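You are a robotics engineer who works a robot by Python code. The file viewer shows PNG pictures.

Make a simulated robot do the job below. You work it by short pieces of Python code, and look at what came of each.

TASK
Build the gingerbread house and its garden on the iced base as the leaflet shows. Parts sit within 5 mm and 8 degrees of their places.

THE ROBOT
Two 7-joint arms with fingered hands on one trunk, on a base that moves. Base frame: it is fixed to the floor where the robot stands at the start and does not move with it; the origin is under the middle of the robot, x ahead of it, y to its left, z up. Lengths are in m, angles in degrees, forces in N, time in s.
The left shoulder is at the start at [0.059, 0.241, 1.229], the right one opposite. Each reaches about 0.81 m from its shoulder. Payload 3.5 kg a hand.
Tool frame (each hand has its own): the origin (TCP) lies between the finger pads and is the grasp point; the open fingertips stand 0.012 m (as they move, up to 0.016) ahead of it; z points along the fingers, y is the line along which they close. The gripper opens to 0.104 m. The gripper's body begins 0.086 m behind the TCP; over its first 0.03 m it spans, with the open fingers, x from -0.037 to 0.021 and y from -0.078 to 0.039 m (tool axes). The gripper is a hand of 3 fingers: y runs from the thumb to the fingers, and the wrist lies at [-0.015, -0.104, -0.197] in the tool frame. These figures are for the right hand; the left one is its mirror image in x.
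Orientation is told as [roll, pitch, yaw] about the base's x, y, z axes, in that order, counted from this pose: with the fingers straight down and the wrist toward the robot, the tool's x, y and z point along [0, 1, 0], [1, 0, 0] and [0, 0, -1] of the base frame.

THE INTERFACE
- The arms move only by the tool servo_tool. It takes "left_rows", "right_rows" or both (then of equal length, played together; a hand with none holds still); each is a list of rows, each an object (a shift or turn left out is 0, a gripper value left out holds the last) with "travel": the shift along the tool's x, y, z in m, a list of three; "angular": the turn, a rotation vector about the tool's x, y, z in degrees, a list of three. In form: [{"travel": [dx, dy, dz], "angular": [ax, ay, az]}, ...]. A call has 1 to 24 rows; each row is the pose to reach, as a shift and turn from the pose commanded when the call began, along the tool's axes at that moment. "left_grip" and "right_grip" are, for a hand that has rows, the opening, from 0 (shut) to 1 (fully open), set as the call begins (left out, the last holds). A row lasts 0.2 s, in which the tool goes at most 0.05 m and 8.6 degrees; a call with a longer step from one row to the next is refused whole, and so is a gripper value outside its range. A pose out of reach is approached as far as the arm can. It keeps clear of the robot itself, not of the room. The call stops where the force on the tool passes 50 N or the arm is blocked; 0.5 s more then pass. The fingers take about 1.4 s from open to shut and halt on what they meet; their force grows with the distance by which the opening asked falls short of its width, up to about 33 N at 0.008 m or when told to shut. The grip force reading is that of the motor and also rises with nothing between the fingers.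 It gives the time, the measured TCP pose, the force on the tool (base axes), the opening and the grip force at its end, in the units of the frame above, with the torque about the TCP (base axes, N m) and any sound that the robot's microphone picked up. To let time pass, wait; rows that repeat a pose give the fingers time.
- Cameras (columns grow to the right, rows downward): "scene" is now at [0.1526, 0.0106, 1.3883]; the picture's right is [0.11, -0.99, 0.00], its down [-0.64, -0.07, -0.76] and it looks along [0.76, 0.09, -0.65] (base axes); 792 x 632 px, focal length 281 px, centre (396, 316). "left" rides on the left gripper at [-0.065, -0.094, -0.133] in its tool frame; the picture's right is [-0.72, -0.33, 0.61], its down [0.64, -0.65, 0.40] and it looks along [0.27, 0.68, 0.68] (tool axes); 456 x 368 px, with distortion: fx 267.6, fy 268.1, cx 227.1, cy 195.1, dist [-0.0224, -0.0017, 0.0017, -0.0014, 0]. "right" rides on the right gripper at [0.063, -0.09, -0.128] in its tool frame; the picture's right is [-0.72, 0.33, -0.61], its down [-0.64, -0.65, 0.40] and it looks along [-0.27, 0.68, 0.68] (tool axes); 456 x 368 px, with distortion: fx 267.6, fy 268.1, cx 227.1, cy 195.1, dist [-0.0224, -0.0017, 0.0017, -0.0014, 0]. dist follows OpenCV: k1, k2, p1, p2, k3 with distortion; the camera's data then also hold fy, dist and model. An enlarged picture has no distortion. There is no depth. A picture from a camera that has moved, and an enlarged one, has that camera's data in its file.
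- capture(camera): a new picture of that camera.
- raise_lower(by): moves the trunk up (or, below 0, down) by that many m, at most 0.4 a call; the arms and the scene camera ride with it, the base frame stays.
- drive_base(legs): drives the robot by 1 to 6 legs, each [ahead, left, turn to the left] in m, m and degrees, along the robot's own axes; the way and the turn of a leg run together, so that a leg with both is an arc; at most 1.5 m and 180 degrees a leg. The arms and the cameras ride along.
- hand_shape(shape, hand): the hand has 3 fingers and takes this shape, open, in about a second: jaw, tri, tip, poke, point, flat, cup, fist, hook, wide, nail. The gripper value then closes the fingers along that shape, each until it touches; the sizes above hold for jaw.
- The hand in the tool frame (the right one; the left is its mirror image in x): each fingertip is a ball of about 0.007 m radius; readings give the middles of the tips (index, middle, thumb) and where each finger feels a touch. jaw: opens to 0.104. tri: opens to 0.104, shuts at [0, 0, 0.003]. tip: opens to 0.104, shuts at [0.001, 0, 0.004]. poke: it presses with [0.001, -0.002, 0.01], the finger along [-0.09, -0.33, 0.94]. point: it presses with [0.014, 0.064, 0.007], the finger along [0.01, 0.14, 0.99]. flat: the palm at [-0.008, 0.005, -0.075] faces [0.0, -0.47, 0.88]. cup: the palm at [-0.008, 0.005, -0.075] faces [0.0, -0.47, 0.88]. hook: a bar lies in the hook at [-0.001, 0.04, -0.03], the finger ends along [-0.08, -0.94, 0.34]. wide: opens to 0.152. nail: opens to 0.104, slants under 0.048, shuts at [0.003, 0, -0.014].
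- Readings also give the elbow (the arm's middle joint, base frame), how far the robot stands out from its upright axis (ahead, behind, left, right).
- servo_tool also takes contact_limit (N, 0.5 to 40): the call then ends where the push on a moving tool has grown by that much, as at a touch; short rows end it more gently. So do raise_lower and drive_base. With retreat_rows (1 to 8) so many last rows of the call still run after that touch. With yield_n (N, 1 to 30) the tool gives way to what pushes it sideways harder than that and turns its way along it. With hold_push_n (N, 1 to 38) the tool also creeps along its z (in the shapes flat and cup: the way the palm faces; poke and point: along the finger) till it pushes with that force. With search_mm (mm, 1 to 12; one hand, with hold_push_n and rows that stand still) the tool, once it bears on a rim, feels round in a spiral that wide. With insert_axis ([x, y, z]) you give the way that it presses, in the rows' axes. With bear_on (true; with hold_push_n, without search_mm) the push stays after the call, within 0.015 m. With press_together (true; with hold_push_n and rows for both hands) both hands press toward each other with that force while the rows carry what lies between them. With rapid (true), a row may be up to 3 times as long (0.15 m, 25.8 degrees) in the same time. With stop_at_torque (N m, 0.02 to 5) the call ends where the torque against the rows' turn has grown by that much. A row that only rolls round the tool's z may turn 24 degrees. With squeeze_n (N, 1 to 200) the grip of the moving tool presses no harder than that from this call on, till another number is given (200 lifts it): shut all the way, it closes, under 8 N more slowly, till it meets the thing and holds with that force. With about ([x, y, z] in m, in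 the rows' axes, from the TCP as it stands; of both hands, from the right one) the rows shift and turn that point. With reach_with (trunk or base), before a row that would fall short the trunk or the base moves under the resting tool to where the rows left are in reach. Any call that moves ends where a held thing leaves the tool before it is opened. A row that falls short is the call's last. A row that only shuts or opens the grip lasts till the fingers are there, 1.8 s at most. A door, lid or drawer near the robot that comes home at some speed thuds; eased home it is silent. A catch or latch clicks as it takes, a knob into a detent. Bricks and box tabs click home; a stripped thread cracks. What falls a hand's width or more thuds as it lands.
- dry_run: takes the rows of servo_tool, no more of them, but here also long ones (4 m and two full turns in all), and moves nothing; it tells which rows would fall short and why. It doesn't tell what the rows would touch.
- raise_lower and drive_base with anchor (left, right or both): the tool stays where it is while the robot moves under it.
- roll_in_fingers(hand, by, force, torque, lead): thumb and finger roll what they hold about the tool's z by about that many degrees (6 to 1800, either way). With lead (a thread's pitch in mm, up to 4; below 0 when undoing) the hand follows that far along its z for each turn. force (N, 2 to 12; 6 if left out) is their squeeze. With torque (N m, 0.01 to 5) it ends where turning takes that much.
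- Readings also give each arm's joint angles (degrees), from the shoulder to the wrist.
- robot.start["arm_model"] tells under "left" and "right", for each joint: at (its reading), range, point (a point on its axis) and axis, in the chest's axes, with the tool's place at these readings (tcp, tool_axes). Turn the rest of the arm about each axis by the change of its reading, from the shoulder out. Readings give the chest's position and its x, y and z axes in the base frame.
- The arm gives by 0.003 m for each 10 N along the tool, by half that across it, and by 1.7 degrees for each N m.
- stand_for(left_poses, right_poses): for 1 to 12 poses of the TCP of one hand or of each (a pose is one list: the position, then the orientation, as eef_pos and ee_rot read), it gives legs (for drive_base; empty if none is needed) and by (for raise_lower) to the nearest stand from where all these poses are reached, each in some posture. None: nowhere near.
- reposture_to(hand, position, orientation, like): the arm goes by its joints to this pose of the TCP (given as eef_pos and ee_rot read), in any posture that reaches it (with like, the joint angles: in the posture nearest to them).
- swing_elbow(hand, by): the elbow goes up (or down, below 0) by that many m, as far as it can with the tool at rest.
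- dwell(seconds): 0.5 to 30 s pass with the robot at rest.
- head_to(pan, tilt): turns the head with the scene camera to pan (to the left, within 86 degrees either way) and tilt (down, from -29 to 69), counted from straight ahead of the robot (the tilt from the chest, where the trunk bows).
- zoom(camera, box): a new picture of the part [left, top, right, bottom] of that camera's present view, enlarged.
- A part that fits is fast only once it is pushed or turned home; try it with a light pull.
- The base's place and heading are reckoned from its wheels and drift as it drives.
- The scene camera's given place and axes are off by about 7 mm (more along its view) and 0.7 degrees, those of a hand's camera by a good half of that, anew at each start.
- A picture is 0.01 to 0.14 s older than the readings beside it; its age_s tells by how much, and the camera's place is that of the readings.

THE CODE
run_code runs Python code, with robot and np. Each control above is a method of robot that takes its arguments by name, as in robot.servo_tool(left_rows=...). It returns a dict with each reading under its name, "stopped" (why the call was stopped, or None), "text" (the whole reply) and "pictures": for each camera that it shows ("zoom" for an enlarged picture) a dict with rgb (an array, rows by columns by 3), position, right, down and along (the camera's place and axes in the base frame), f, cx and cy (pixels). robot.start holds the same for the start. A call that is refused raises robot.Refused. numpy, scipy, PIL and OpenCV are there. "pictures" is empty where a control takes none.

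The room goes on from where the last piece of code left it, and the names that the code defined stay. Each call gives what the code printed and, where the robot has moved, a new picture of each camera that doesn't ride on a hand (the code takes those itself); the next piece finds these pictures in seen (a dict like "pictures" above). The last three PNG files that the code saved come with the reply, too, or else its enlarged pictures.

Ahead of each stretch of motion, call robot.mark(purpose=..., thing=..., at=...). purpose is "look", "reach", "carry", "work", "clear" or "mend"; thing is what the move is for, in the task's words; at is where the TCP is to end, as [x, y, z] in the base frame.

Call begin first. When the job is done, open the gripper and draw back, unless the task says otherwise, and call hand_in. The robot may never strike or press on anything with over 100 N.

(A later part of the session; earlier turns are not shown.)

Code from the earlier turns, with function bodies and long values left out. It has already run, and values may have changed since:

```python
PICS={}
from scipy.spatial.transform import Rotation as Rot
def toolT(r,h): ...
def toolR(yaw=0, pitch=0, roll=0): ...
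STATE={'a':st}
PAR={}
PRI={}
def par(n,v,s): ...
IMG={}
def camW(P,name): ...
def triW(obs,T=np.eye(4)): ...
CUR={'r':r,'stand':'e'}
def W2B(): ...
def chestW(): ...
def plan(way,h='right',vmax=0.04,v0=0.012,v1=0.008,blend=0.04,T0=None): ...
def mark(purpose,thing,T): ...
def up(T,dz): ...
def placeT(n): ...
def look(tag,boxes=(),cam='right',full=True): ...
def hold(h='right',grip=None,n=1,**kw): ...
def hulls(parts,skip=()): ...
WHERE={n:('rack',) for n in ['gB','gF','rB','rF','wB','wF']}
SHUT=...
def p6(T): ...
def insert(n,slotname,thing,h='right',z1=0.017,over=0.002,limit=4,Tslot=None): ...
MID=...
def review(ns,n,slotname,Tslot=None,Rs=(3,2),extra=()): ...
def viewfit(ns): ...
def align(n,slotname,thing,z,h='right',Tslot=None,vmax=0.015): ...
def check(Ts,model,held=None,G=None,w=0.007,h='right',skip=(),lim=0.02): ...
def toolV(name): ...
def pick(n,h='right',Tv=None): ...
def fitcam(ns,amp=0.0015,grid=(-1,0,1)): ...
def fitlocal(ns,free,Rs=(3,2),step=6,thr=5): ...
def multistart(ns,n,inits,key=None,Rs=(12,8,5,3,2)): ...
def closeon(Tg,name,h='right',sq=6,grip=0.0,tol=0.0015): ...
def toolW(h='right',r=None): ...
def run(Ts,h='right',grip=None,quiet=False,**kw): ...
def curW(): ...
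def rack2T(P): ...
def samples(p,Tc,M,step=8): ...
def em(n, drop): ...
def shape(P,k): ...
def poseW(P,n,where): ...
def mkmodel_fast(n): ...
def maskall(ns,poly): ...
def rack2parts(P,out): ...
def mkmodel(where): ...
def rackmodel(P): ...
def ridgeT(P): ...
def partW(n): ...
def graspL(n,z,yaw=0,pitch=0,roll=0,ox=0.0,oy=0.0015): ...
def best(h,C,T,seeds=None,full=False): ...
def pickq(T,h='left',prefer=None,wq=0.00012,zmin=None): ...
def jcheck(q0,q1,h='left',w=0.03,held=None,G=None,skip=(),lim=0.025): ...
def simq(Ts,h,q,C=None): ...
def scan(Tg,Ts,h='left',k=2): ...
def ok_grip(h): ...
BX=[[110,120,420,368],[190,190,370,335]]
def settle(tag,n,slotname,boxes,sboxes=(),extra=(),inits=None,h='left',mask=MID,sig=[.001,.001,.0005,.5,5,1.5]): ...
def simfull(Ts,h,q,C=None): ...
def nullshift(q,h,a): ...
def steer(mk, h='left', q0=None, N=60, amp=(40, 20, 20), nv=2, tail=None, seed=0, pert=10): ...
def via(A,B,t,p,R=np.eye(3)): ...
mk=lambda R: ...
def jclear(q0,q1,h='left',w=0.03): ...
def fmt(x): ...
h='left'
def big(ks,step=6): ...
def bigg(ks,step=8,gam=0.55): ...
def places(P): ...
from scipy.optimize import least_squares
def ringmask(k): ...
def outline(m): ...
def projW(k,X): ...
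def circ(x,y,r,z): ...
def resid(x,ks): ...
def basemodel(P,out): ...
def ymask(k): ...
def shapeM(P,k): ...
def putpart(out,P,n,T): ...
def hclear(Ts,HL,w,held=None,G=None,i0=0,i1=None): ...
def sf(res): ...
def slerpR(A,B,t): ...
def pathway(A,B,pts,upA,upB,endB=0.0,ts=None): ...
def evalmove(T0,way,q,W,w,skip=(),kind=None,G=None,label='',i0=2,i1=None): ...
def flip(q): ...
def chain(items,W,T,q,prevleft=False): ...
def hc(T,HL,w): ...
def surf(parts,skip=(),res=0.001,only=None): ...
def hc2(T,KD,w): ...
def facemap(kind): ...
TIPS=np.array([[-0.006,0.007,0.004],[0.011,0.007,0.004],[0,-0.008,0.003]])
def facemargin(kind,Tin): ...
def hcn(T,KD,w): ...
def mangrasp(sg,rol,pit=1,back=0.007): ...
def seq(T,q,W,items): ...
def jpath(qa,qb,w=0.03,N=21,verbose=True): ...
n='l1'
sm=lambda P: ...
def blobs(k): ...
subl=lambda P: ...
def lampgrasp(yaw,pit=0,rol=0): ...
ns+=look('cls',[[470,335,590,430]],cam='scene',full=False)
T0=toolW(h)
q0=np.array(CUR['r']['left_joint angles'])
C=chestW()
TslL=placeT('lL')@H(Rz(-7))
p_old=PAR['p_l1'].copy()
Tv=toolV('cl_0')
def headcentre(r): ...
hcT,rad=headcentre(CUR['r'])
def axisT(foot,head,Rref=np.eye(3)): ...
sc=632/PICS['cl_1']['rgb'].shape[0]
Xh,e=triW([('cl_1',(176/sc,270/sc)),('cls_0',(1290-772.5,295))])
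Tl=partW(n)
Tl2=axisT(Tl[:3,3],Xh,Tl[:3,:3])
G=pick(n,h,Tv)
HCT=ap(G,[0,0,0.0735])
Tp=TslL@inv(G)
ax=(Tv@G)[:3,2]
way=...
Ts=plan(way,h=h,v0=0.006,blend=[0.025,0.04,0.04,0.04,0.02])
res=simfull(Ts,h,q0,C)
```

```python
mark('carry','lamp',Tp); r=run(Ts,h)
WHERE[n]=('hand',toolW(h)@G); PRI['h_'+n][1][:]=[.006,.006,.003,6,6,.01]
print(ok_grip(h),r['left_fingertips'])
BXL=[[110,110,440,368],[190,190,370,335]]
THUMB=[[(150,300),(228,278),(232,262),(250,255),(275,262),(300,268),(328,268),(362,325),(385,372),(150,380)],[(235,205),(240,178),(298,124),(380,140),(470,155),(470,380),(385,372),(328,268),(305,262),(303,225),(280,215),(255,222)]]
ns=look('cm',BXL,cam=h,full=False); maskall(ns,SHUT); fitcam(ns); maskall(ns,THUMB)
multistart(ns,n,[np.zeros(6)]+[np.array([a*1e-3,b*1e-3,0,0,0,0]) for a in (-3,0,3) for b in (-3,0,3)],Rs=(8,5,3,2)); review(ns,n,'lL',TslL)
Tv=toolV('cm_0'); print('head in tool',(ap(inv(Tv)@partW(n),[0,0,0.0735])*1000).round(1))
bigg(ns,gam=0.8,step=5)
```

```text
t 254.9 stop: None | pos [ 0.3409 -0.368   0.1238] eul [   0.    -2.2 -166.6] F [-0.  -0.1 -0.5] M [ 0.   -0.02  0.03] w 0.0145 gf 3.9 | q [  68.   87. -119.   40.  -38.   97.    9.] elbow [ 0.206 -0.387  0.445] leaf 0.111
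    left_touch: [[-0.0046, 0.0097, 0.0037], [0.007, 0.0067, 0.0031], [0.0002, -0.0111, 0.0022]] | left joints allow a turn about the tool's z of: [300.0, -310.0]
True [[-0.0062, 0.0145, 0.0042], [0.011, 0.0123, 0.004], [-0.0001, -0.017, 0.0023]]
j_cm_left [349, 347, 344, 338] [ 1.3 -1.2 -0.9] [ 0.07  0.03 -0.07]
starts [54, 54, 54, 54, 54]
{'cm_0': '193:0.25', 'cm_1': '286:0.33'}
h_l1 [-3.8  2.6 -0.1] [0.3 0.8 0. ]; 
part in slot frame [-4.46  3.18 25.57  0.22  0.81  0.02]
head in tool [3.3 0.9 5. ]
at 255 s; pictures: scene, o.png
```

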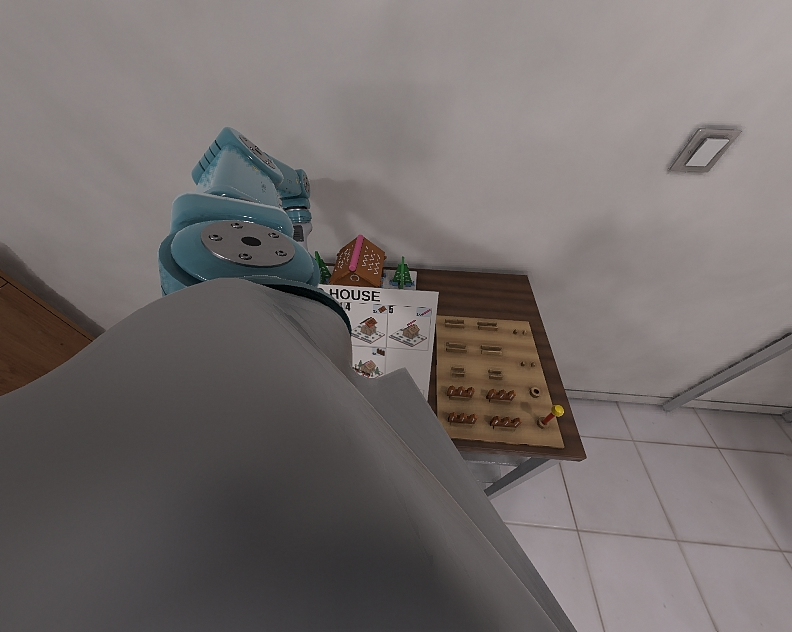

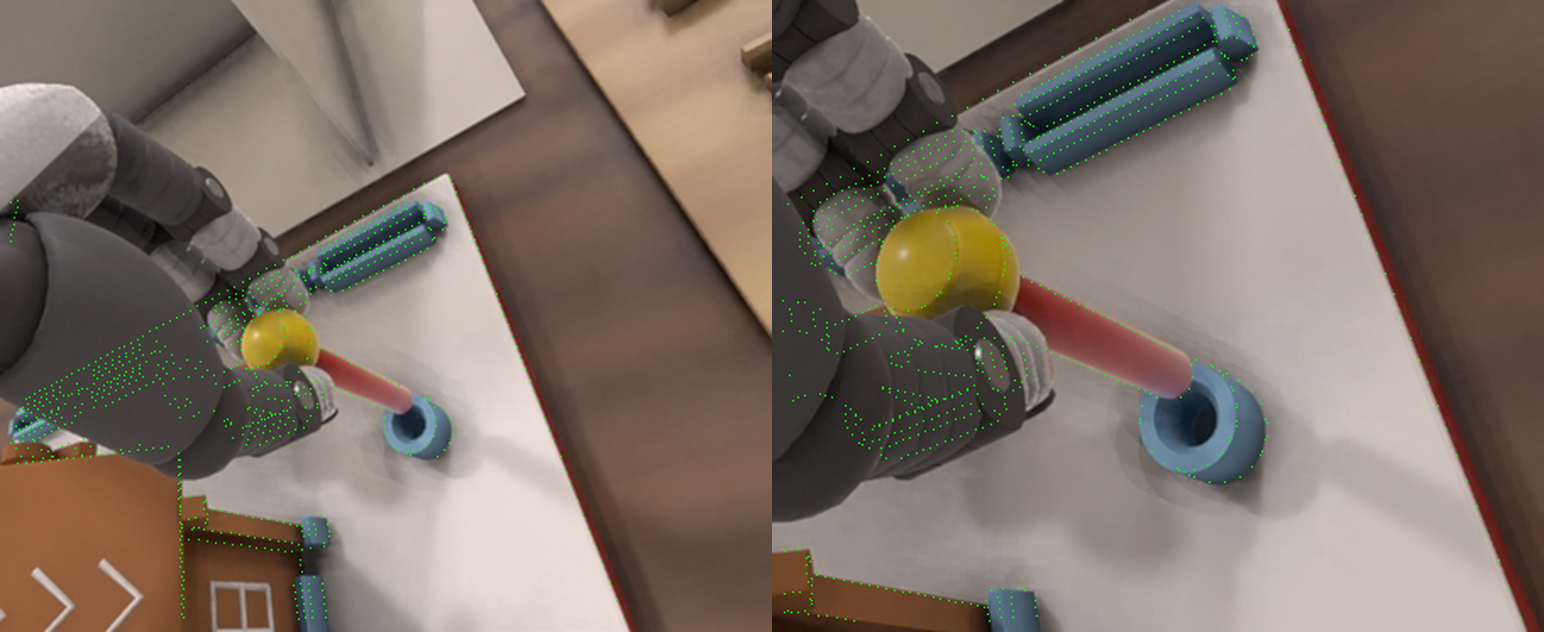

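```python
L=[]
for k in IMG:
    if IMG[k]['cam']=='left' and k.endswith('_0') and IMG[k]['state'] in STATE:
        Tct=inv(toolT(STATE[IMG[k]['state']],'left'))@camT(PICS[k]); L.append((k,Tct))
Tm=L[0][1]
for k,T in L[-14:]: print(k,(T[:3,3]*1000).round(1),p6(inv(Tm)@T)[3:])
P_=np.array([T[:3,3] for k,T in L]); print(np.median(P_,0)*1000,P_.std(0)*1000); print(PAR['cam_left'])
```

```text
bz_0 [ -65.9  -91.9 -131.9] [-0.04  0.07 -0.11]
ca_0 [ -64.4  -93.4 -133.6] [-0.18  0.1  -0.3 ]
cb_0 [ -63.4  -94.8 -132. ] [-0.01  0.11 -0.1 ]
cc_0 [ -62.5  -95.7 -133.4] [-0.03  0.01 -0.1 ]
cd_0 [ -63.7  -94.6 -133.3] [ 0.04  0.03 -0.06]
ce_0 [ -63.8  -94.6 -133.3] [-0.04 -0.02 -0.16]
cf_0 [ -63.5  -95.1 -133.5] [ 0.04 -0.08 -0.25]
cg_0 [ -64.1  -95.3 -134.2] [-0.06  0.05 -0.17]
ch_0 [ -64.4  -94.  -133.4] [ 0.02 -0.04 -0.22]
ci_0 [ -63.8  -92.8 -134.3] [-0.07  0.03 -0.23]
cj_0 [ -63.8  -93.6 -134.4] [-0.04  0.14 -0.15]
ck_0 [ -64.   -93.4 -133.6] [ 0.02 -0.07 -0.33]
cl_0 [ -61.9  -95.9 -132.6] [-0.    0.14 -0.35]
cm_0 [ -63.1  -94.1 -132.3] [-0.01  0.25 -0.18]
[ -64.2997  -94.0079 -133.3634] [1.2399 1.2057 0.7664]
[ 0.0009 -0.0026 -0.0027  0.0427  0.3284 -0.1511]
at 255 s; pictures: none, as the robot has not moved
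```

```python
TCT=H(Rot.from_matrix([T[:3,:3] for k,T in L]).mean().as_matrix(),[-0.0648,-0.094,-0.1332])
_toolV=toolV
def toolV(name):
    if IMG[name]['cam']!='left': return _toolV(name)
    return camW(PAR,name)@inv(TCT@H6(PAR['cam_left']))
print('head in tool: pick',(ap(inv(toolV('cl_0')),Xh)*1000).round(1),'now',(ap(inv(toolV('cm_0'))@partW(n),[0,0,0.0735])*1000).round(1))
r=align(n,'lL','lamp',0.018,h=h,Tslot=TslL)
ns=look('cn',BXL,cam=h,full=False); maskall(ns,SHUT); fitcam(ns); maskall(ns,THUMB)
multistart(ns,n,[PAR['h_'+n].copy()],Rs=(5,3,2)); review(ns,n,'lL',TslL)
print('head in tool',(ap(inv(toolV('cn_0'))@partW(n),[0,0,0.0735])*1000).round(1))
bigg(ns[1:],gam=0.8,step=5)
```

```text
head in tool: pick [1.2 1.2 3.4] now [2.2 1.1 3.8]
sim rows 2 ok True leaf 0.108 self 0.193 margin 19 q [  67.   86. -119.   39.  -36.   96.    8.] elbow [ 0.208 -0.392  0.442]
t 255.7 stop: None | pos [ 0.343  -0.3713  0.115 ] eul [   0.6   -1.5 -166.6] F [ 0.   0.  -0.4] M [0. 0. 0.] w 0.0143 gf 4.8 | q [  66.   86. -119.   39.  -35.   95.    8.] elbow [ 0.208 -0.392  0.441] leaf 0.108
    left_touch: [[-0.0037, 0.009, 0.0032], [0.0069, 0.0068, 0.0027], [-0.0001, -0.0112, 0.0023]] | left joints allow a turn about the tool's z of: [300.0, -310.0]
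j_cn_left [345, 345, 342, 342] [ 1.4 -0.9  0. ] [ 0.07  0.06 -0.13]
starts [57]
{'cn_0': '203:0.19', 'cn_1': '266:0.35'}
h_l1 [-2.7  2.1 -0.2] [0.5 0.1 0. ]; 
part in slot frame [ 0.33 -0.59 16.64  0.15 -0.66  0.  ]
head in tool [2.4 1.6 4.3]
at 256 s; pictures: scene, o.png
```

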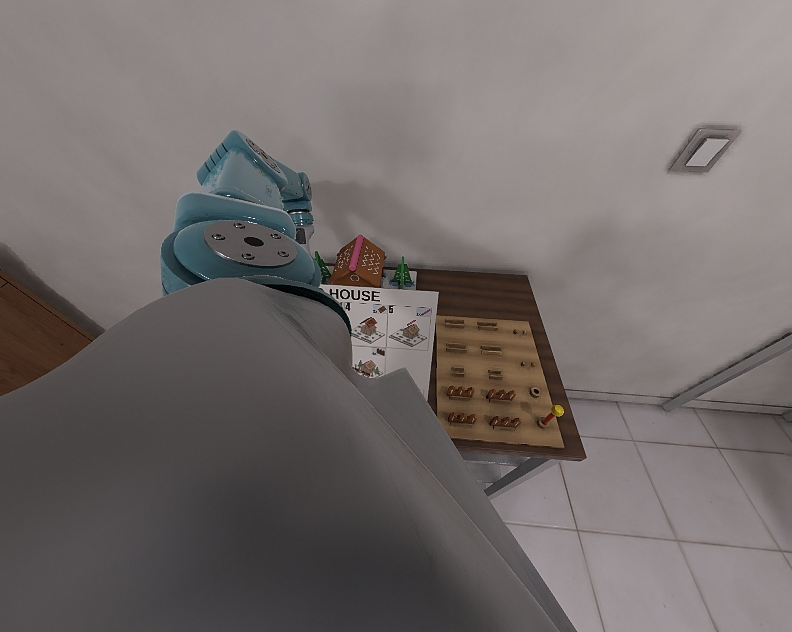

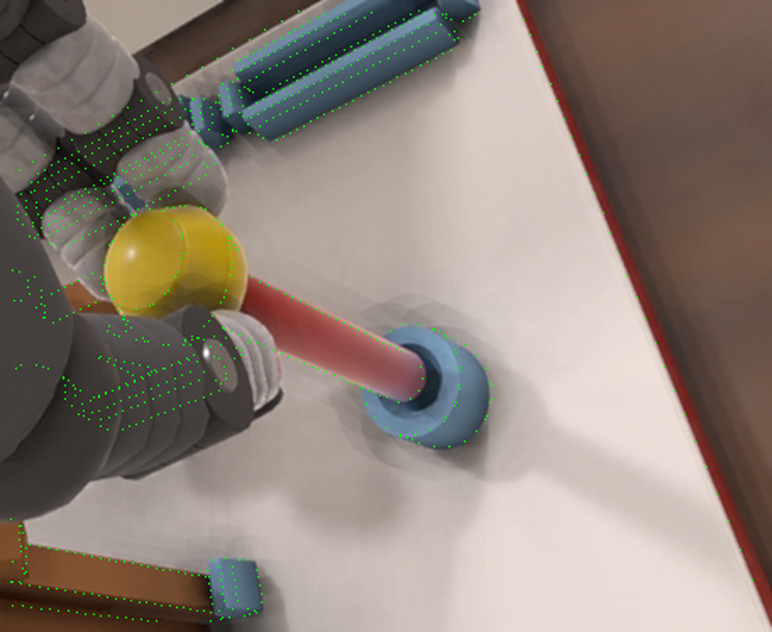

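```python
z0=toolW(h)[2,3]
r=insert(n,'lL','lamp',h=h,z1=0.013,over=0.0015,limit=3,Tslot=TslL)
zarm=(toolW(h)[2,3]-z0)*1000+16.64; print('foot height',zarm)
ns=look('co',BXL,cam=h,full=False); maskall(ns,SHUT); fitcam(ns); maskall(ns,THUMB)
multistart(ns,n,[PAR['h_'+n].copy()],Rs=(5,3,2)); review(ns,n,'lL',TslL)
bigg(ns[1:],gam=0.8,step=5)
```

```text
sim rows 4 ok True leaf 0.089 self 0.190 margin 19 q [  59.   80. -122.   31.  -26.   96.    3.] elbow [ 0.213 -0.411  0.42 ]
t 256.9 stop: None | pos [ 0.3444 -0.371   0.0966] eul [   0.5   -2.2 -166.6] F [ 1.1 -0.4  2.3] M [-0.01  0.   -0.01] w 0.0144 gf 4.2 | q [  58.   80. -121.   29.  -26.   97.    3.] elbow [ 0.213 -0.414  0.417] leaf 0.086
    left_touch: [[-0.0024, 0.0092, 0.0032], [0.0066, 0.0067, 0.0025], [-0.0003, -0.0115, 0.0029]] | left joints allow a turn about the tool's z of: [290.0, -270.0]
by arm: part in slot frame [ 0.79 -0.35 -1.72 -0.03 -0.03 -0.03]
foot height -1.7243297848636843
j_co_left [309, 302, 208, 207] [ 1.8 -2.1 -1.4] [ 0.07  0.09 -0.08]
starts [55]
{'co_0': '203:0.21', 'co_1': '229:0.35'}
h_l1 [-3.5  0.8  0.5] [-0.5  1.   0. ]; 
part in slot frame [-0.02 -1.67 -0.97 -1.05  0.85 -0.03]
at 257 s; pictures: scene, o.png
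```

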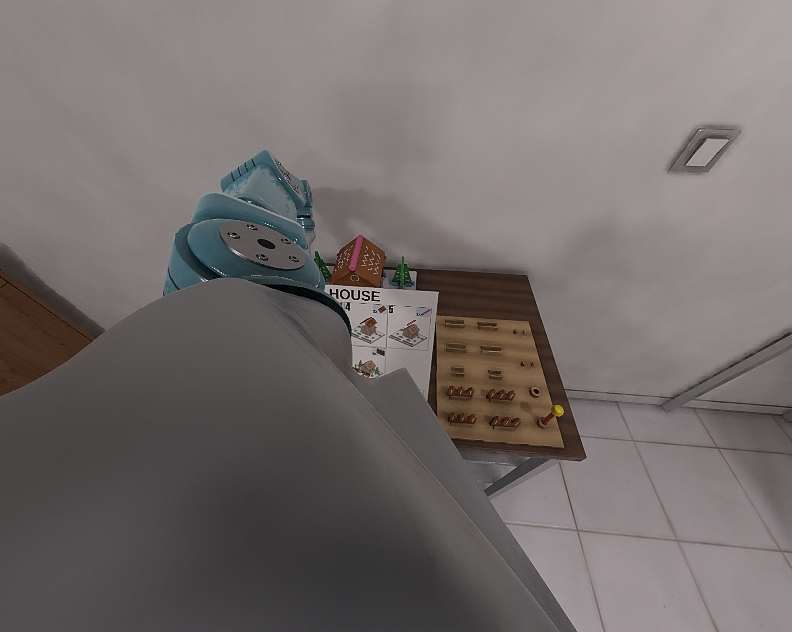

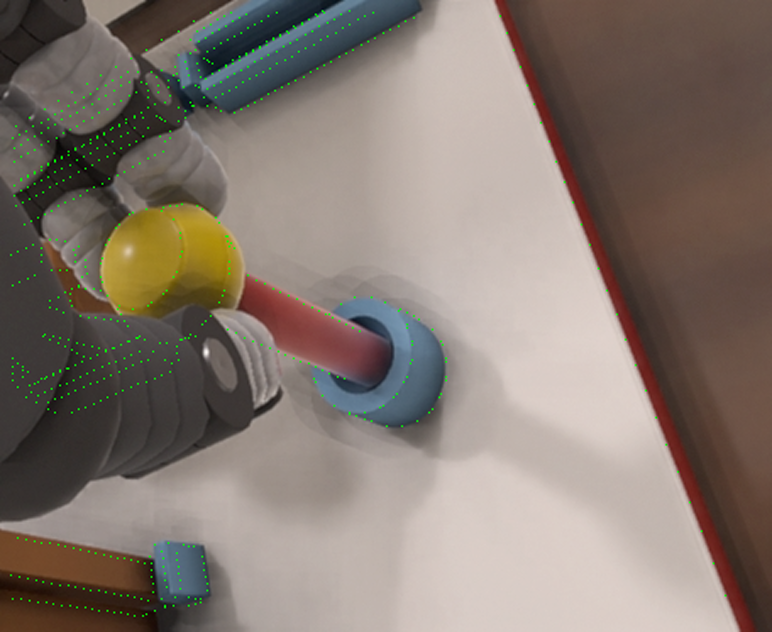

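```python
print(hclear([toolW(h)],hulls(mkmodel(WHERE)(PAR),[n]),0.042))
mark('clear','lamp',toolW(h)); r=hold(h,grip=0.4)
par('q_'+n,[0]*6,[.0005,.0005,.0005,5,5,.01]); WHERE[n]=('base','lL')
ns=look('cp',BXL,cam=h,full=False); maskall(ns,SHUT); fitcam(ns); maskall(ns,[[(150,330),(215,292),(240,280),(270,282),(300,275),(328,268),(362,325),(385,372),(150,380)],[(235,205),(240,178),(298,124),(380,140),(470,155),(470,380),(385,372),(328,268),(305,262),(303,225),(280,215),(255,222)]])
multistart(ns,n,[np.r_[0,0,0,a,b,0] for a in (-3,0,3) for b in (-3,0,3)],key='q_'+n,Rs=(8,5,3,2)); fitlocal(ns,['q_'+n]); bigg(ns[1:],gam=0.8,step=5)
T0=toolW(h); q0=np.array(CUR['r']['left_joint angles']); C=chestW(); n='l2'
Tg=partW(n)@lampgrasp(-162)
way=[up(T0,0.045),via(T0,Tg,0.15,[0.285,-0.44,0.16]),via(T0,Tg,0.6,[0.255,-0.79,0.16]),up(Tg,0.05),Tg]
Ts=plan(way,h=h,v0=0.01,blend=[0.02,0.04,0.04,0.03]); res=simfull(Ts,h,q0,C); print(len(Ts),sf(res)); check(Ts,mkmodel(WHERE),w=0.042,h=h,lim=0.03)
```

```text
hand 33 m2@0
t 258.3 stop: None | pos [ 0.3444 -0.371   0.0966] eul [   0.5   -2.2 -166.6] F [-0.2 -0.3  0.3] M [ 0.03 -0.02 -0.01] w 0.0401 gf 0.1 | q [  58.   80. -121.   29.  -26.   97.    3.] elbow [ 0.213 -0.413  0.416] leaf 0.085
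    left joints allow a turn about the tool's z of: [290.0, -270.0]
[[-0.0059, 0.0275, 0.0041], [0.0111, 0.0276, 0.0039], [-0.0001, -0.0287, 0.0028]]
j_cp_left [291, 287, 176, 175] [ 1.9 -2.  -0.5] [ 0.08  0.14 -0.04]
starts [66, 66, 66, 66, 66]
{'cp_0': '246:0.24', 'cp_1': '298:0.42'}
q_l1 [ 0.2 -0.2  0. ] [ 0.5 -0.5 -0. ]; 
22 q[80, 30, -105, 76, -56, 51, 102] cl63 mg17 st17 s6 51
near: 0 h10l1 | 1 h29l1 | 4 h28rB | 5 h30rF | 19 h24l2 | 20 h12l2 | 21 h9l2
at 258 s; pictures: scene, o.png
```

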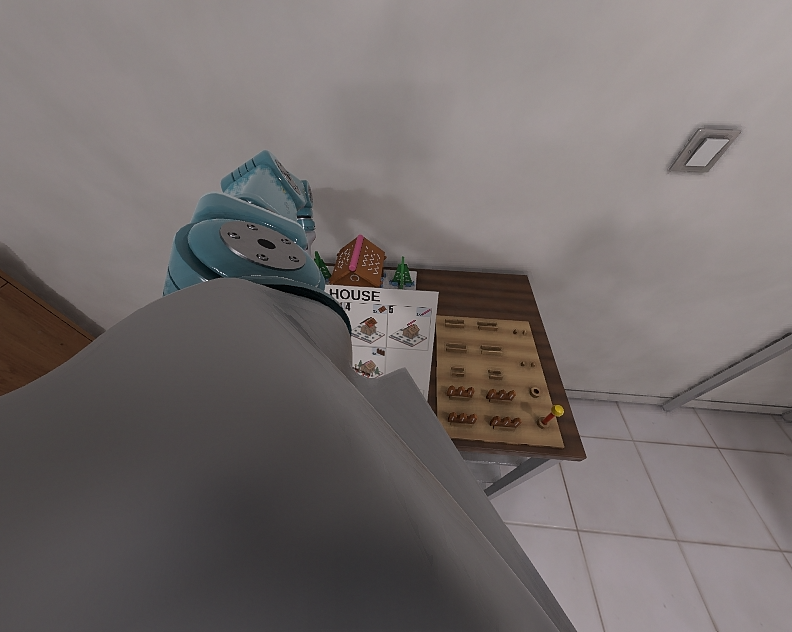

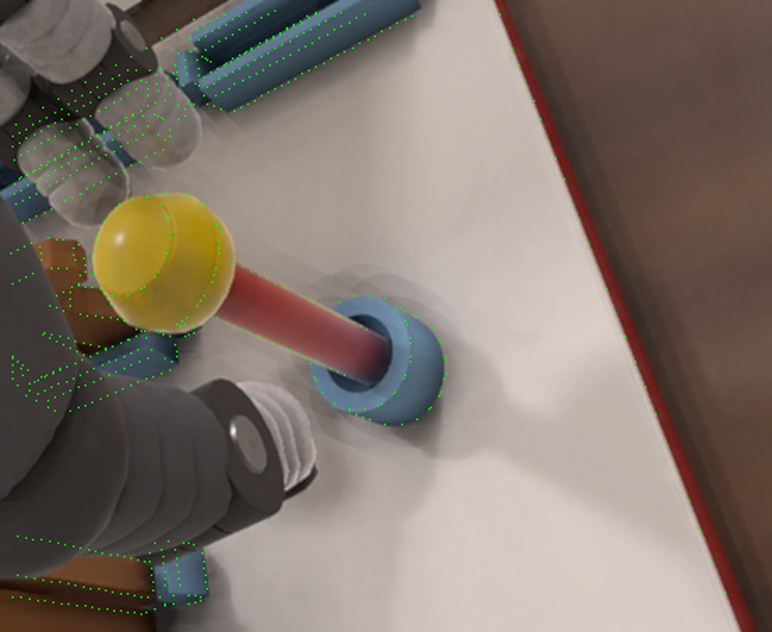

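```python
offs=[p6(inv(inv(W2B())@toolT(STATE[s],'left'))@toolV(s+'_0')) for s in ('ca','cf','cg','ck','cl')]; print(np.round(offs,1)); off=np.mean(offs,0)[:3]/1000; print(off)
def lampgrasp(yaw): return H(toolR(yaw,0,0),[0,0,PAR['lp'][1]])@H(None,[-0.0022,-0.0012,-0.0038])
Tg=partW(n)@lampgrasp(-162); Tc=Tg@H(None,-off)
way=[up(T0,0.045),via(T0,Tc,0.15,[0.285,-0.44,0.16]),via(T0,Tc,0.6,[0.255,-0.79,0.16]),up(Tc,0.05),Tc]
Ts=plan(way,h=h,v0=0.01,blend=[0.02,0.04,0.04,0.03])
mark('reach','lamp',Tg); r=run(Ts,h)
ns=look('cq',BX,cam='left',full=False); maskall(ns,MID); ns+=look('cqs',[[470,355,590,450]],cam='scene',full=False)
fitcam(ns); print('tool vs target',p6(inv(Tg)@toolV('cq_0'))); viewfit(ns)
```

```text
[[-1.2 -0.2 -0.4  0.1 -0.  -0.1]
 [-0.2 -0.7  0.  -0.1 -0.   0.1]
 [ 0.1  0.6 -0.8 -0.1 -0.   0. ]
 [ 0.3 -1.  -0.  -0.1 -0.1 -0. ]
 [ 1.  -1.9 -0.  -0.1 -0.2  0. ]]
[ 0.     -0.0006 -0.0002]
t 263.1 stop: None | pos [ 0.0325 -0.947   0.0933] eul [   0.1   -0.2 -163.2] F [-0.7 -0.  -0.3] M [-0.02  0.01  0.  ] w 0.0404 gf 0.0 | q [  77.   30. -101.   75.  -60.   53.  104.] elbow [ 0.183 -0.676  0.395] leaf 0.054
    left joints allow a turn about the tool's z of: [310.0, -30.0]
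j_cq_left [139, 133, 118, 114] [ 1.4 -0.  -0.8] [0.02 0.12 0.04]
j_cqs_scene [311] [ 0.   0.1 -0.3] [ 0.02  0.06 -0.03]
tool vs target [ 1.37 -2.73  1.19  0.03 -0.19  0.01]
at 263 s; pictures: scene, o.png
```

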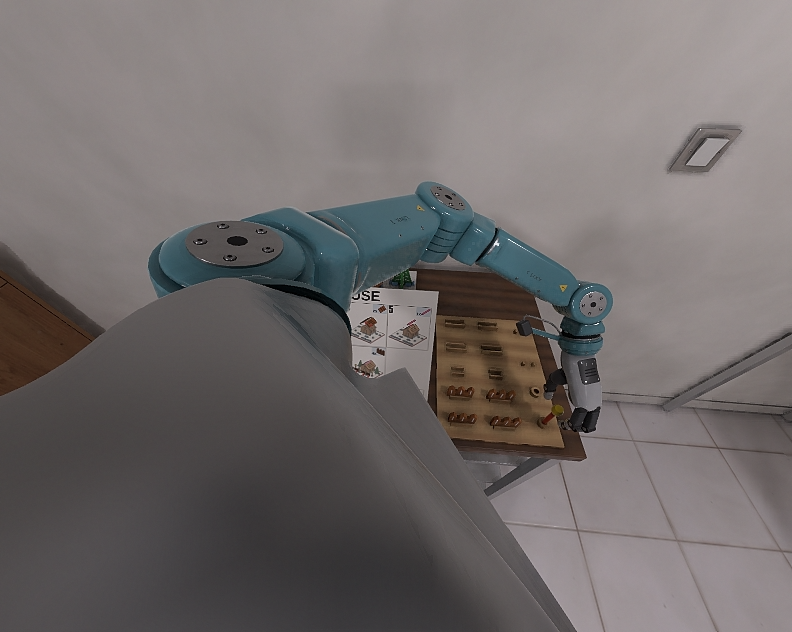

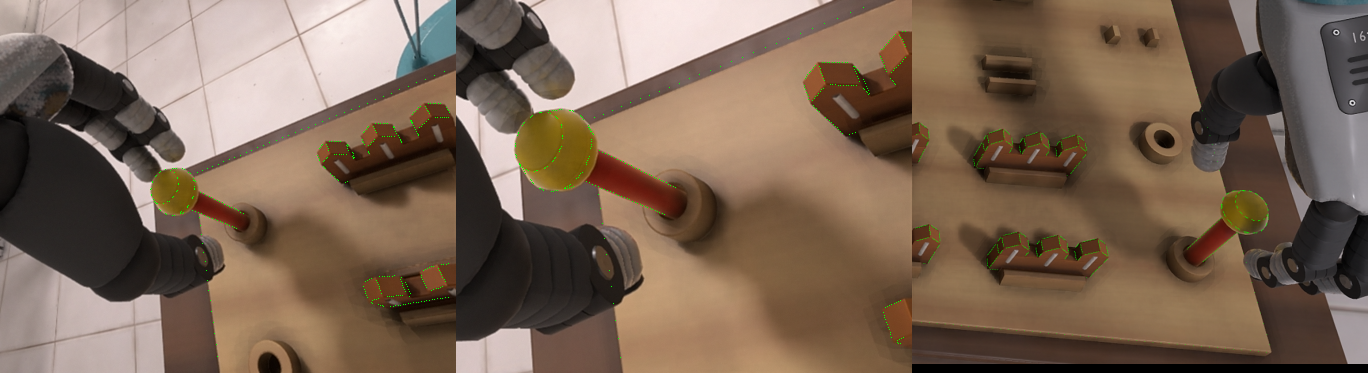

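```python
mark('reach','lamp',Tg)
Tv=closeon(Tg,'cq_0',h=h,sq=6,tol=0.0008)
ns=look('cr',BXL,cam='left',full=False); maskall(ns,SHUT); ns+=look('crs',[[470,355,590,450]],cam='scene',full=False); fitcam(ns); maskall(ns,THUMB)
p_old=PAR['p_'+n].copy(); PRI['p_'+n]=(p_old.copy(),np.array([.0005,.0005,.0002,4,4,.1]))
multistart(ns,n,[p_old+np.r_[0,0,0,a,b,0] for a in (-2,0,2) for b in (-2,0,2)],key='p_'+n,Rs=(8,5,3,2)); fitlocal(ns,['p_'+n]); viewfit(ns)
Tv=toolV('cr_0'); print('tool vs target',p6(inv(Tg)@Tv)); G=pick(n,h,Tv); print('head in tool',(ap(G,[0,0,0.0735])*1000).round(1),ok_grip(h))
T0=toolW(h); q0=np.array(CUR['r']['left_joint angles']); C=chestW()
TslL=placeT('lR')@H(Rz(-3)); Tp=TslL@inv(G); ax=(Tv@G)[:3,2]
way=[H(None,ax*0.055)@T0,via(T0,Tp,0.6,[0.26,-0.79,0.165]),up(Tp,0.06),up(Tp,0.023)]
Ts=plan(way,h=h,v0=0.006,blend=[0.025,0.04,0.025]); res=simfull(Ts,h,q0,C); print(len(Ts),sf(res))
check(Ts,mkmodel(WHERE),held=shape(PAR,'l'),G=G,w=0.022,h=h,skip=[n],lim=0.03)
```

```text
t 265.1 stop: None | pos [ 0.0298 -0.9465  0.0941] eul [   0.    -0.2 -163.1] F [ 0.4  0.1 -0.1] M [ 0.    0.   -0.01] w 0.0116 gf 6.1 | q [  78.   31. -101.   76.  -60.   53.  104.] elbow [ 0.183 -0.676  0.396] leaf 0.055
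    left_touch: [[-0.0033, 0.0081, 0.0031], [0.0083, 0.0075, 0.0041], [0.0005, -0.0116, 0.0019]] | left joints allow a turn about the tool's z of: [310.0, -30.0]
[[-0.0064, 0.0134, 0.004], [0.0116, 0.012, 0.0047], [-0.0002, -0.0171, 0.0029]]
j_cr_left [159, 159, 154, 91] [ 1.1 -1.2 -0.9] [ 0.2   0.02 -0.07]
j_crs_scene [295] [-0.  -0.1 -0.4] [ 0.01  0.06 -0.03]
starts [63, 63, 63, 63, 63]
{'cr_0': '158:0.35', 'cr_1': '92:0.28', 'crs_0': '357:0.20'}
p_l2 [-122.1  -96.1    0.1] [-0.5  0.9  0. ]; 
tool vs target [-0.74  0.3  -0.61 -0.12 -0.25 -0.04]
head in tool [ 2.6 -0.1  4.4] True
16 q[76, 73, -100, 58, -50, 88, 48] cl62 mg24 st6 s6 53
near: 0 p-0hold | 1 p22hold | 14 p22slR | 15 p9slR
at 265 s; pictures: scene, o.png
```

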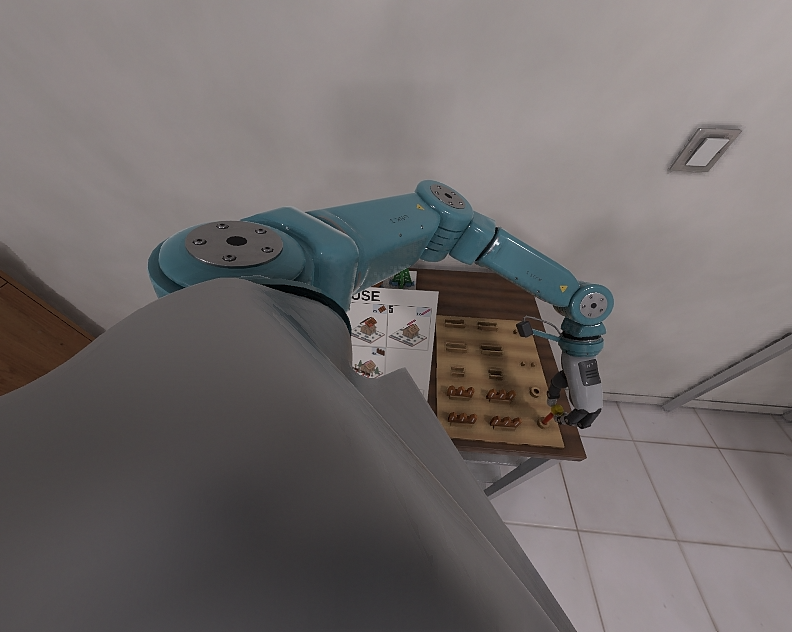

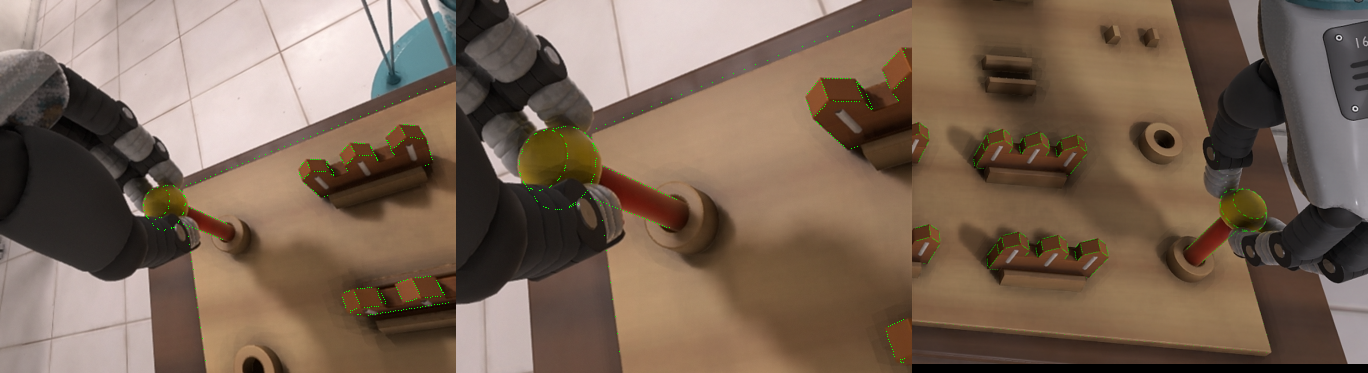

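```python
mark('carry','lamp',Tp); r=run(Ts,h)
WHERE[n]=('hand',toolW(h)@G); PRI['h_'+n][1][:]=[.006,.006,.003,6,6,.01]
print(ok_grip(h))
ns=look('cs',BXL,cam=h,full=False); maskall(ns,SHUT); fitcam(ns); maskall(ns,THUMB)
multistart(ns,n,[np.zeros(6)]+[np.array([a*1e-3,b*1e-3,0,0,0,0]) for a in (-3,0,3) for b in (-3,0,3)],Rs=(8,5,3,2)); review(ns,n,'lR',TslL)
Tv=toolV('cs_0'); print('head in tool',(ap(inv(Tv)@partW(n),[0,0,0.0735])*1000).round(1))
bigg(ns,gam=0.8,step=5)
```

```text
t 268.8 stop: None | pos [ 0.3367 -0.6224  0.1207] eul [  -0.3    0.7 -166.1] F [-0.1  0.3 -0.6] M [-0.01 -0.01 -0.05] w 0.0131 gf 5.2 | q [ 73.  73. -97.  58. -52.  88.  49.] elbow [ 0.231 -0.466  0.433] leaf 0.107
    left_touch: [[-0.0043, 0.0087, 0.0024], [0.0081, 0.0077, 0.0049], [-0.0002, -0.0115, 0.0017]] | left joints allow a turn about the tool's z of: [240.0, -90.0]
True
j_cs_left [493, 491, 489, 487] [ 1.2 -0.4 -0.3] [ 0.21  0.01 -0.11]
starts [21, 21, 21, 18, 17]
{'cs_0': '453:0.27', 'cs_1': '382:0.44'}
h_l2 [ 1.7 -0.6 -0.7] [ 0.7 -1.9 -0. ]; 
part in slot frame [ 1.52 -1.68 22.02  0.74 -1.87  0.03]
head in tool [3.5 1.2 4.7]
at 269 s; pictures: scene, o.png
```

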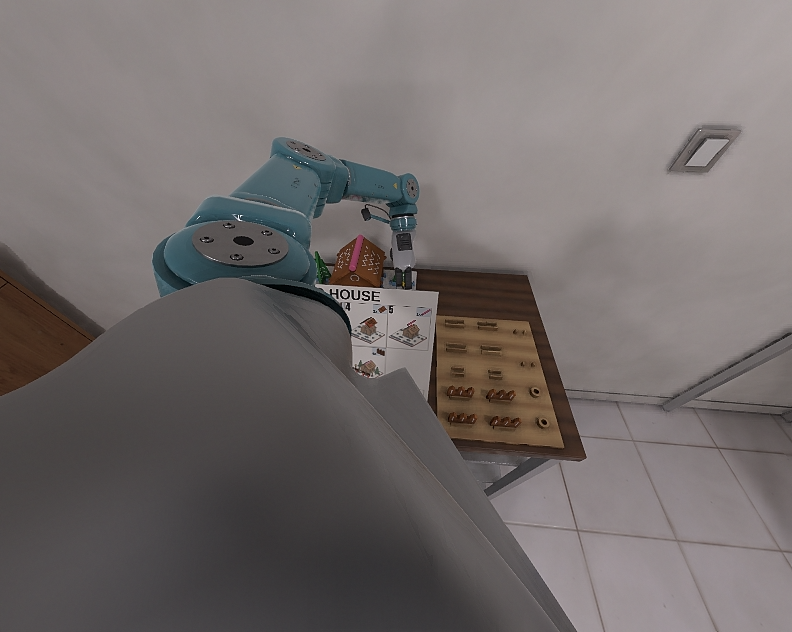

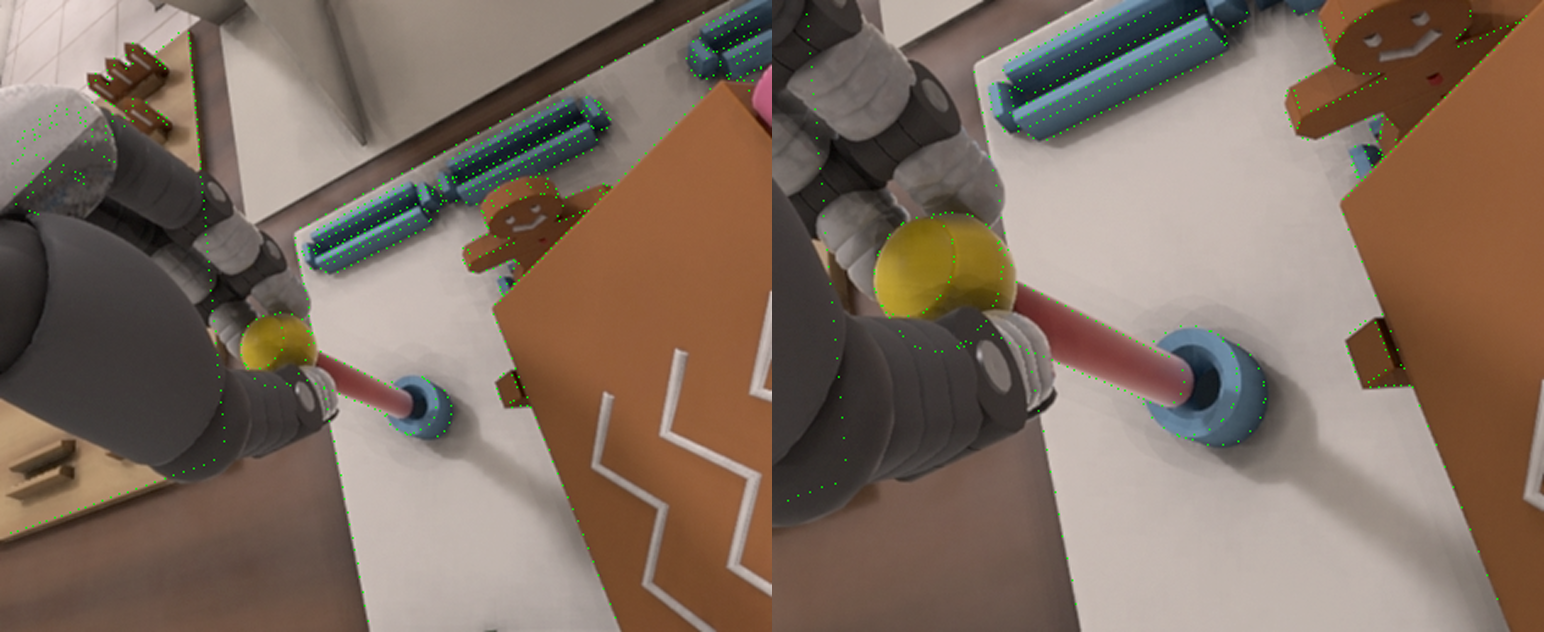

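```python
z0=toolW(h)[2,3]; zf=p6(inv(TslL)@partW(n))[2]; Gh=inv(toolW(h))@partW(n)
r=insert(n,'lR','lamp',h=h,z1=0.016,over=0.0015,limit=3,Tslot=TslL)
zarm=p6(inv(TslL)@toolW(h)@Gh)[2]; print('foot height',zarm)
ns=look('ct',BXL,cam=h,full=False); maskall(ns,SHUT); fitcam(ns); maskall(ns,THUMB)
multistart(ns,n,[PAR['h_'+n].copy()],Rs=(5,3,2)); review(ns,n,'lR',TslL); e=p6(inv(TslL)@partW(n))
LOPEN=[[(150,330),(215,292),(240,280),(270,282),(300,275),(328,268),(362,325),(385,372),(150,380)],[(235,205),(240,178),(298,124),(380,140),(470,155),(470,380),(385,372),(328,268),(305,262),(303,225),(280,215),(255,222)]]
if zarm<1.0 and abs(e[2])<2.5 and np.abs(e[3:5]).max()<3:
    mark('clear','lamp',toolW(h)); r=hold(h,grip=0.36)
    par('q_'+n,[0]*6,[.0005,.0005,.0005,5,5,.01]); WHERE[n]=('base','lR')
    ns=look('cu',BXL,cam=h,full=False); maskall(ns,SHUT); fitcam(ns); maskall(ns,LOPEN)
    multistart(ns,n,[np.r_[0,0,0,a,b,0] for a in (-3,0,3) for b in (-3,0,3)],key='q_'+n,Rs=(8,5,3,2)); fitlocal(ns,['q_'+n,'q_m1'])
bigg(ns[1:],gam=0.8,step=5)
```

```text
sim rows 6 ok True leaf 0.093 self 0.176 margin 25 q [ 69.  68. -98.  49. -48.  89.  43.] elbow [ 0.23  -0.483  0.417]
t 270.4 stop: None | pos [ 0.3374 -0.6203  0.0975] eul [  -0.2   -1.2 -166.1] F [0.2 0.6 2.1] M [ 0.01 -0.02  0.02] w 0.0131 gf 5.0 | q [ 69.  69. -97.  50. -48.  89.  43.] elbow [ 0.23  -0.481  0.418] leaf 0.094
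    left_touch: [[-0.0043, 0.0087, 0.0026], [0.0089, 0.0085, 0.0044], [0.0002, -0.011, 0.0022]] | left joints allow a turn about the tool's z of: [240.0, -90.0]
by arm: part in slot frame [-0.38 -0.51 -1.19  0.05 -0.05  0.  ]
foot height -1.19
j_ct_left [401, 401, 401, 401] [ 1.3 -0.4 -0.5] [ 0.11 -0.11 -0.05]
starts [19]
{'ct_0': '395:0.29', 'ct_1': '271:0.51'}
h_l2 [ 0.8 -0.7  1.5] [-1.4 -0.4 -0. ]; 
part in slot frame [-1.24 -0.55  0.95 -2.09  1.44  0.03]
t 271.8 stop: None | pos [ 0.3374 -0.6203  0.0975] eul [  -0.2   -1.2 -166.1] F [-0.2  0.7  0.1] M [0.02 0.01 0.01] w 0.0362 gf 0.0 | q [ 69.  69. -97.  50. -48.  89.  43.] elbow [ 0.23  -0.481  0.418] leaf 0.094
    left joints allow a turn about the tool's z of: [240.0, -90.0]
[[-0.006, 0.0266, 0.0039], [0.0109, 0.0254, 0.0032], [-0.0002, -0.0273, 0.0033]]
j_cu_left [396, 396, 395, 394] [ 1.2 -0.5 -0.5] [ 0.09 -0.11 -0.04]
starts [40, 40, 40, 40, 40]
{'cu_0': '402:0.30', 'cu_1': '307:0.56'}
q_l2 [ 0.1 -0.   0. ] [ 0.1 -0.3 -0. ]; q_m1 [-0.3  0.4 -0.1] [ 0.2  0.1 -0.4];
at 272 s; pictures: scene, o.png
```

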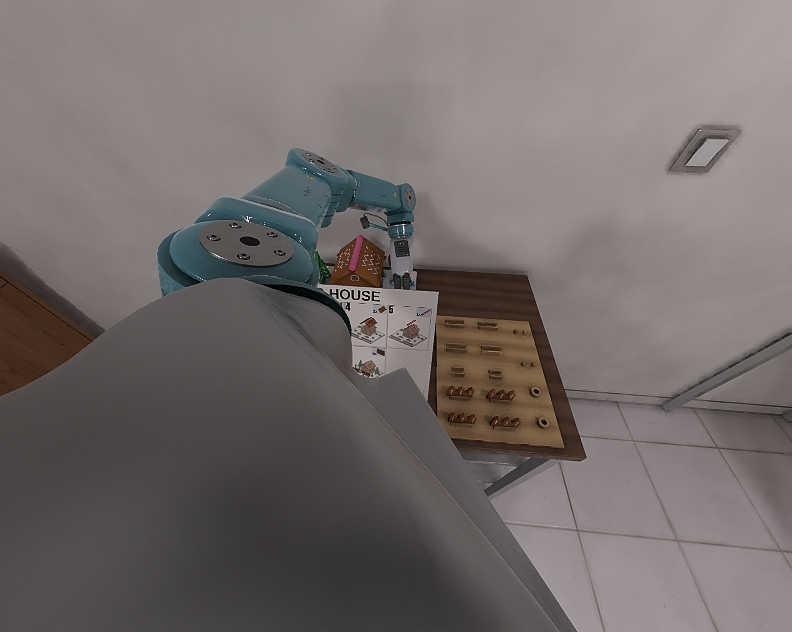

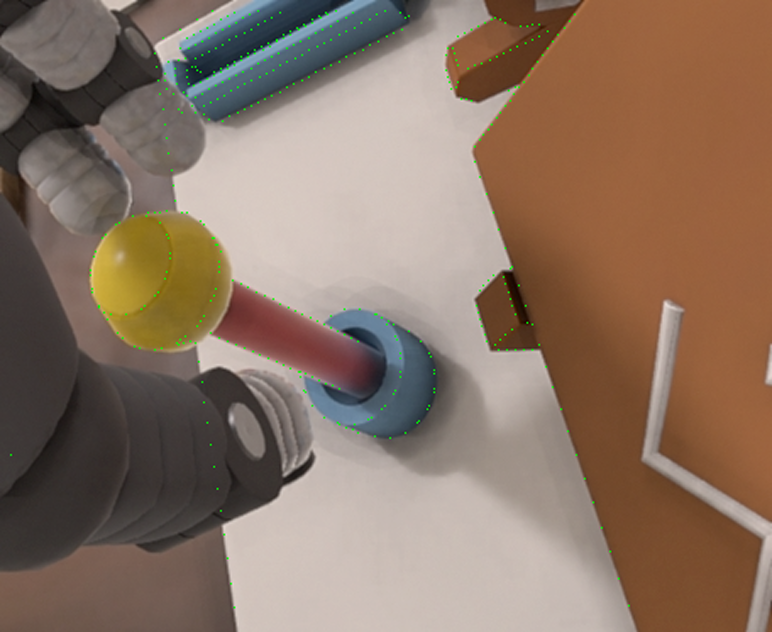

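```python
hs=[ap(inv(rack2T(PAR)),q[2]) for q in mkmodel(WHERE)(PAR) if q[0]=='hold']; print([np.round([x[:,0].min(),x[:,0].max(),x[:,1].min(),x[:,1].max(),x[:,2].max()],4).tolist() for x in hs if x[:,0].min()<-0.06 and x[:,1].min()>0][:4])
FG={}
for rol in (0,-10,-20,-30,-35):
    res=[]
    for e in np.arange(-0.012,0.0121,0.0005):
        for zz in np.arange(0.02,0.036,0.0005):
            Tin=H(toolR(180,1,rol),[0,e,zz]); X=ap(Tin,TIPS); fm=facemargin('f',Tin); low=X[:,2].min()-0.007-0.0112
            res.append((min(fm.min(),low+0.001)-0.02*abs(e),e,zz,fm,low))
    res.sort(key=lambda x:-x[0]); b=res[0]; FG[rol]=H(toolR(180,1,rol),[0,b[1],b[2]]); print(rol,'e %.4f z %.4f'%b[1:3],(b[3]*1000).round(1),'rail gap %.1f'%(b[4]*1000),(ap(FG[rol],TIPS)[:,1:]*1000).round(1).tolist())
for n,rols in [('f1',(-20,-30,-35)),('f3',(-20,-30,-35)),('f2',(0,-10,-20)),('f4',(0,-10,-20))]:
    for rol in rols:
        rs,_=best(h,C,partW(n)@FG[rol],seeds=[[80,40,-112,80,-50,60,85.]],full=True)
        rs=sorted([x for x in rs if -140<x[4][2]<-88],key=lambda x:x[4][2]); print(n,rol,[(int(x[4][2]),int(x[1]*1000)) for x in rs])
```

```text
[[-0.081, -0.075, 0.0565, 0.1025, 0.008], [-0.067, -0.061, 0.0565, 0.1025, 0.008], [-0.1417, -0.1357, 0.0565, 0.1025, 0.008], [-0.1277, -0.1217, 0.0565, 0.1025, 0.008]]
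0 e -0.0050 z 0.0240 [6.5 2.8 2.6] rail gap 1.9 [[1.0, 20.1], [-16.0, 20.1], [-5.0, 20.9]]
-10 e -0.0050 z 0.0255 [5.6 2.7 2.8] rail gap 1.6 [[1.6, 22.7], [-15.1, 19.8], [-4.5, 22.4]]
-20 e -0.0025 z 0.0270 [2.6 2.6 5.8] rail gap 1.4 [[4.5, 25.4], [-11.5, 19.6], [-1.5, 24.0]]
-30 e -0.0025 z 0.0285 [2.6 2.6 6.2] rail gap 1.5 [[4.7, 28.2], [-10.0, 19.7], [-1.0, 25.8]]
-35 e -0.0025 z 0.0290 [2.4 2.6 6.4] rail gap 1.3 [[4.7, 29.3], [-9.2, 19.5], [-0.8, 26.4]]
f1 -20 [(-139, 47), (-132, 40), (-125, 33), (-117, 25), (-108, 18), (-100, 8), (-92, 0)]
f1 -30 [(-134, 43), (-126, 34), (-118, 24), (-110, 14), (-101, 4), (-93, -5)]
f1 -35 [(-135, 44), (-127, 33), (-119, 22), (-110, 10), (-102, 0), (-93, -12)]
f3 -20 [(-139, 35), (-133, 35), (-125, 29), (-118, 20), (-110, 9), (-102, -2), (-94, -14)]
f3 -30 [(-134, 48), (-126, 36), (-119, 23), (-111, 11), (-103, -1), (-94, -12)]
f3 -35 [(-134, 52), (-127, 39), (-119, 25), (-111, 11), (-103, -2), (-95, -16)]
f2 0 [(-138, 67), (-131, 58), (-124, 49), (-117, 39), (-109, 29), (-101, 19), (-93, 8)]
f2 -10 [(-134, 68), (-127, 58), (-119, 47), (-111, 35), (-103, 23), (-95, 11)]
f2 -20 [(-137, 65), (-129, 55), (-121, 45), (-113, 35), (-104, 25), (-96, 15), (-88, 6)]
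f4 0 [(-138, 70), (-132, 61), (-126, 50), (-119, 38), (-112, 26), (-104, 14), (-96, 2), (-88, -10)]
f4 -10 [(-134, 76), (-127, 65), (-120, 52), (-112, 38), (-105, 23), (-97, 9), (-89, -4)]
f4 -20 [(-136, 82), (-129, 68), (-121, 54), (-114, 40), (-106, 26), (-98, 13), (-89, 0)]
at 272 s; pictures: none, as the robot has not moved
```

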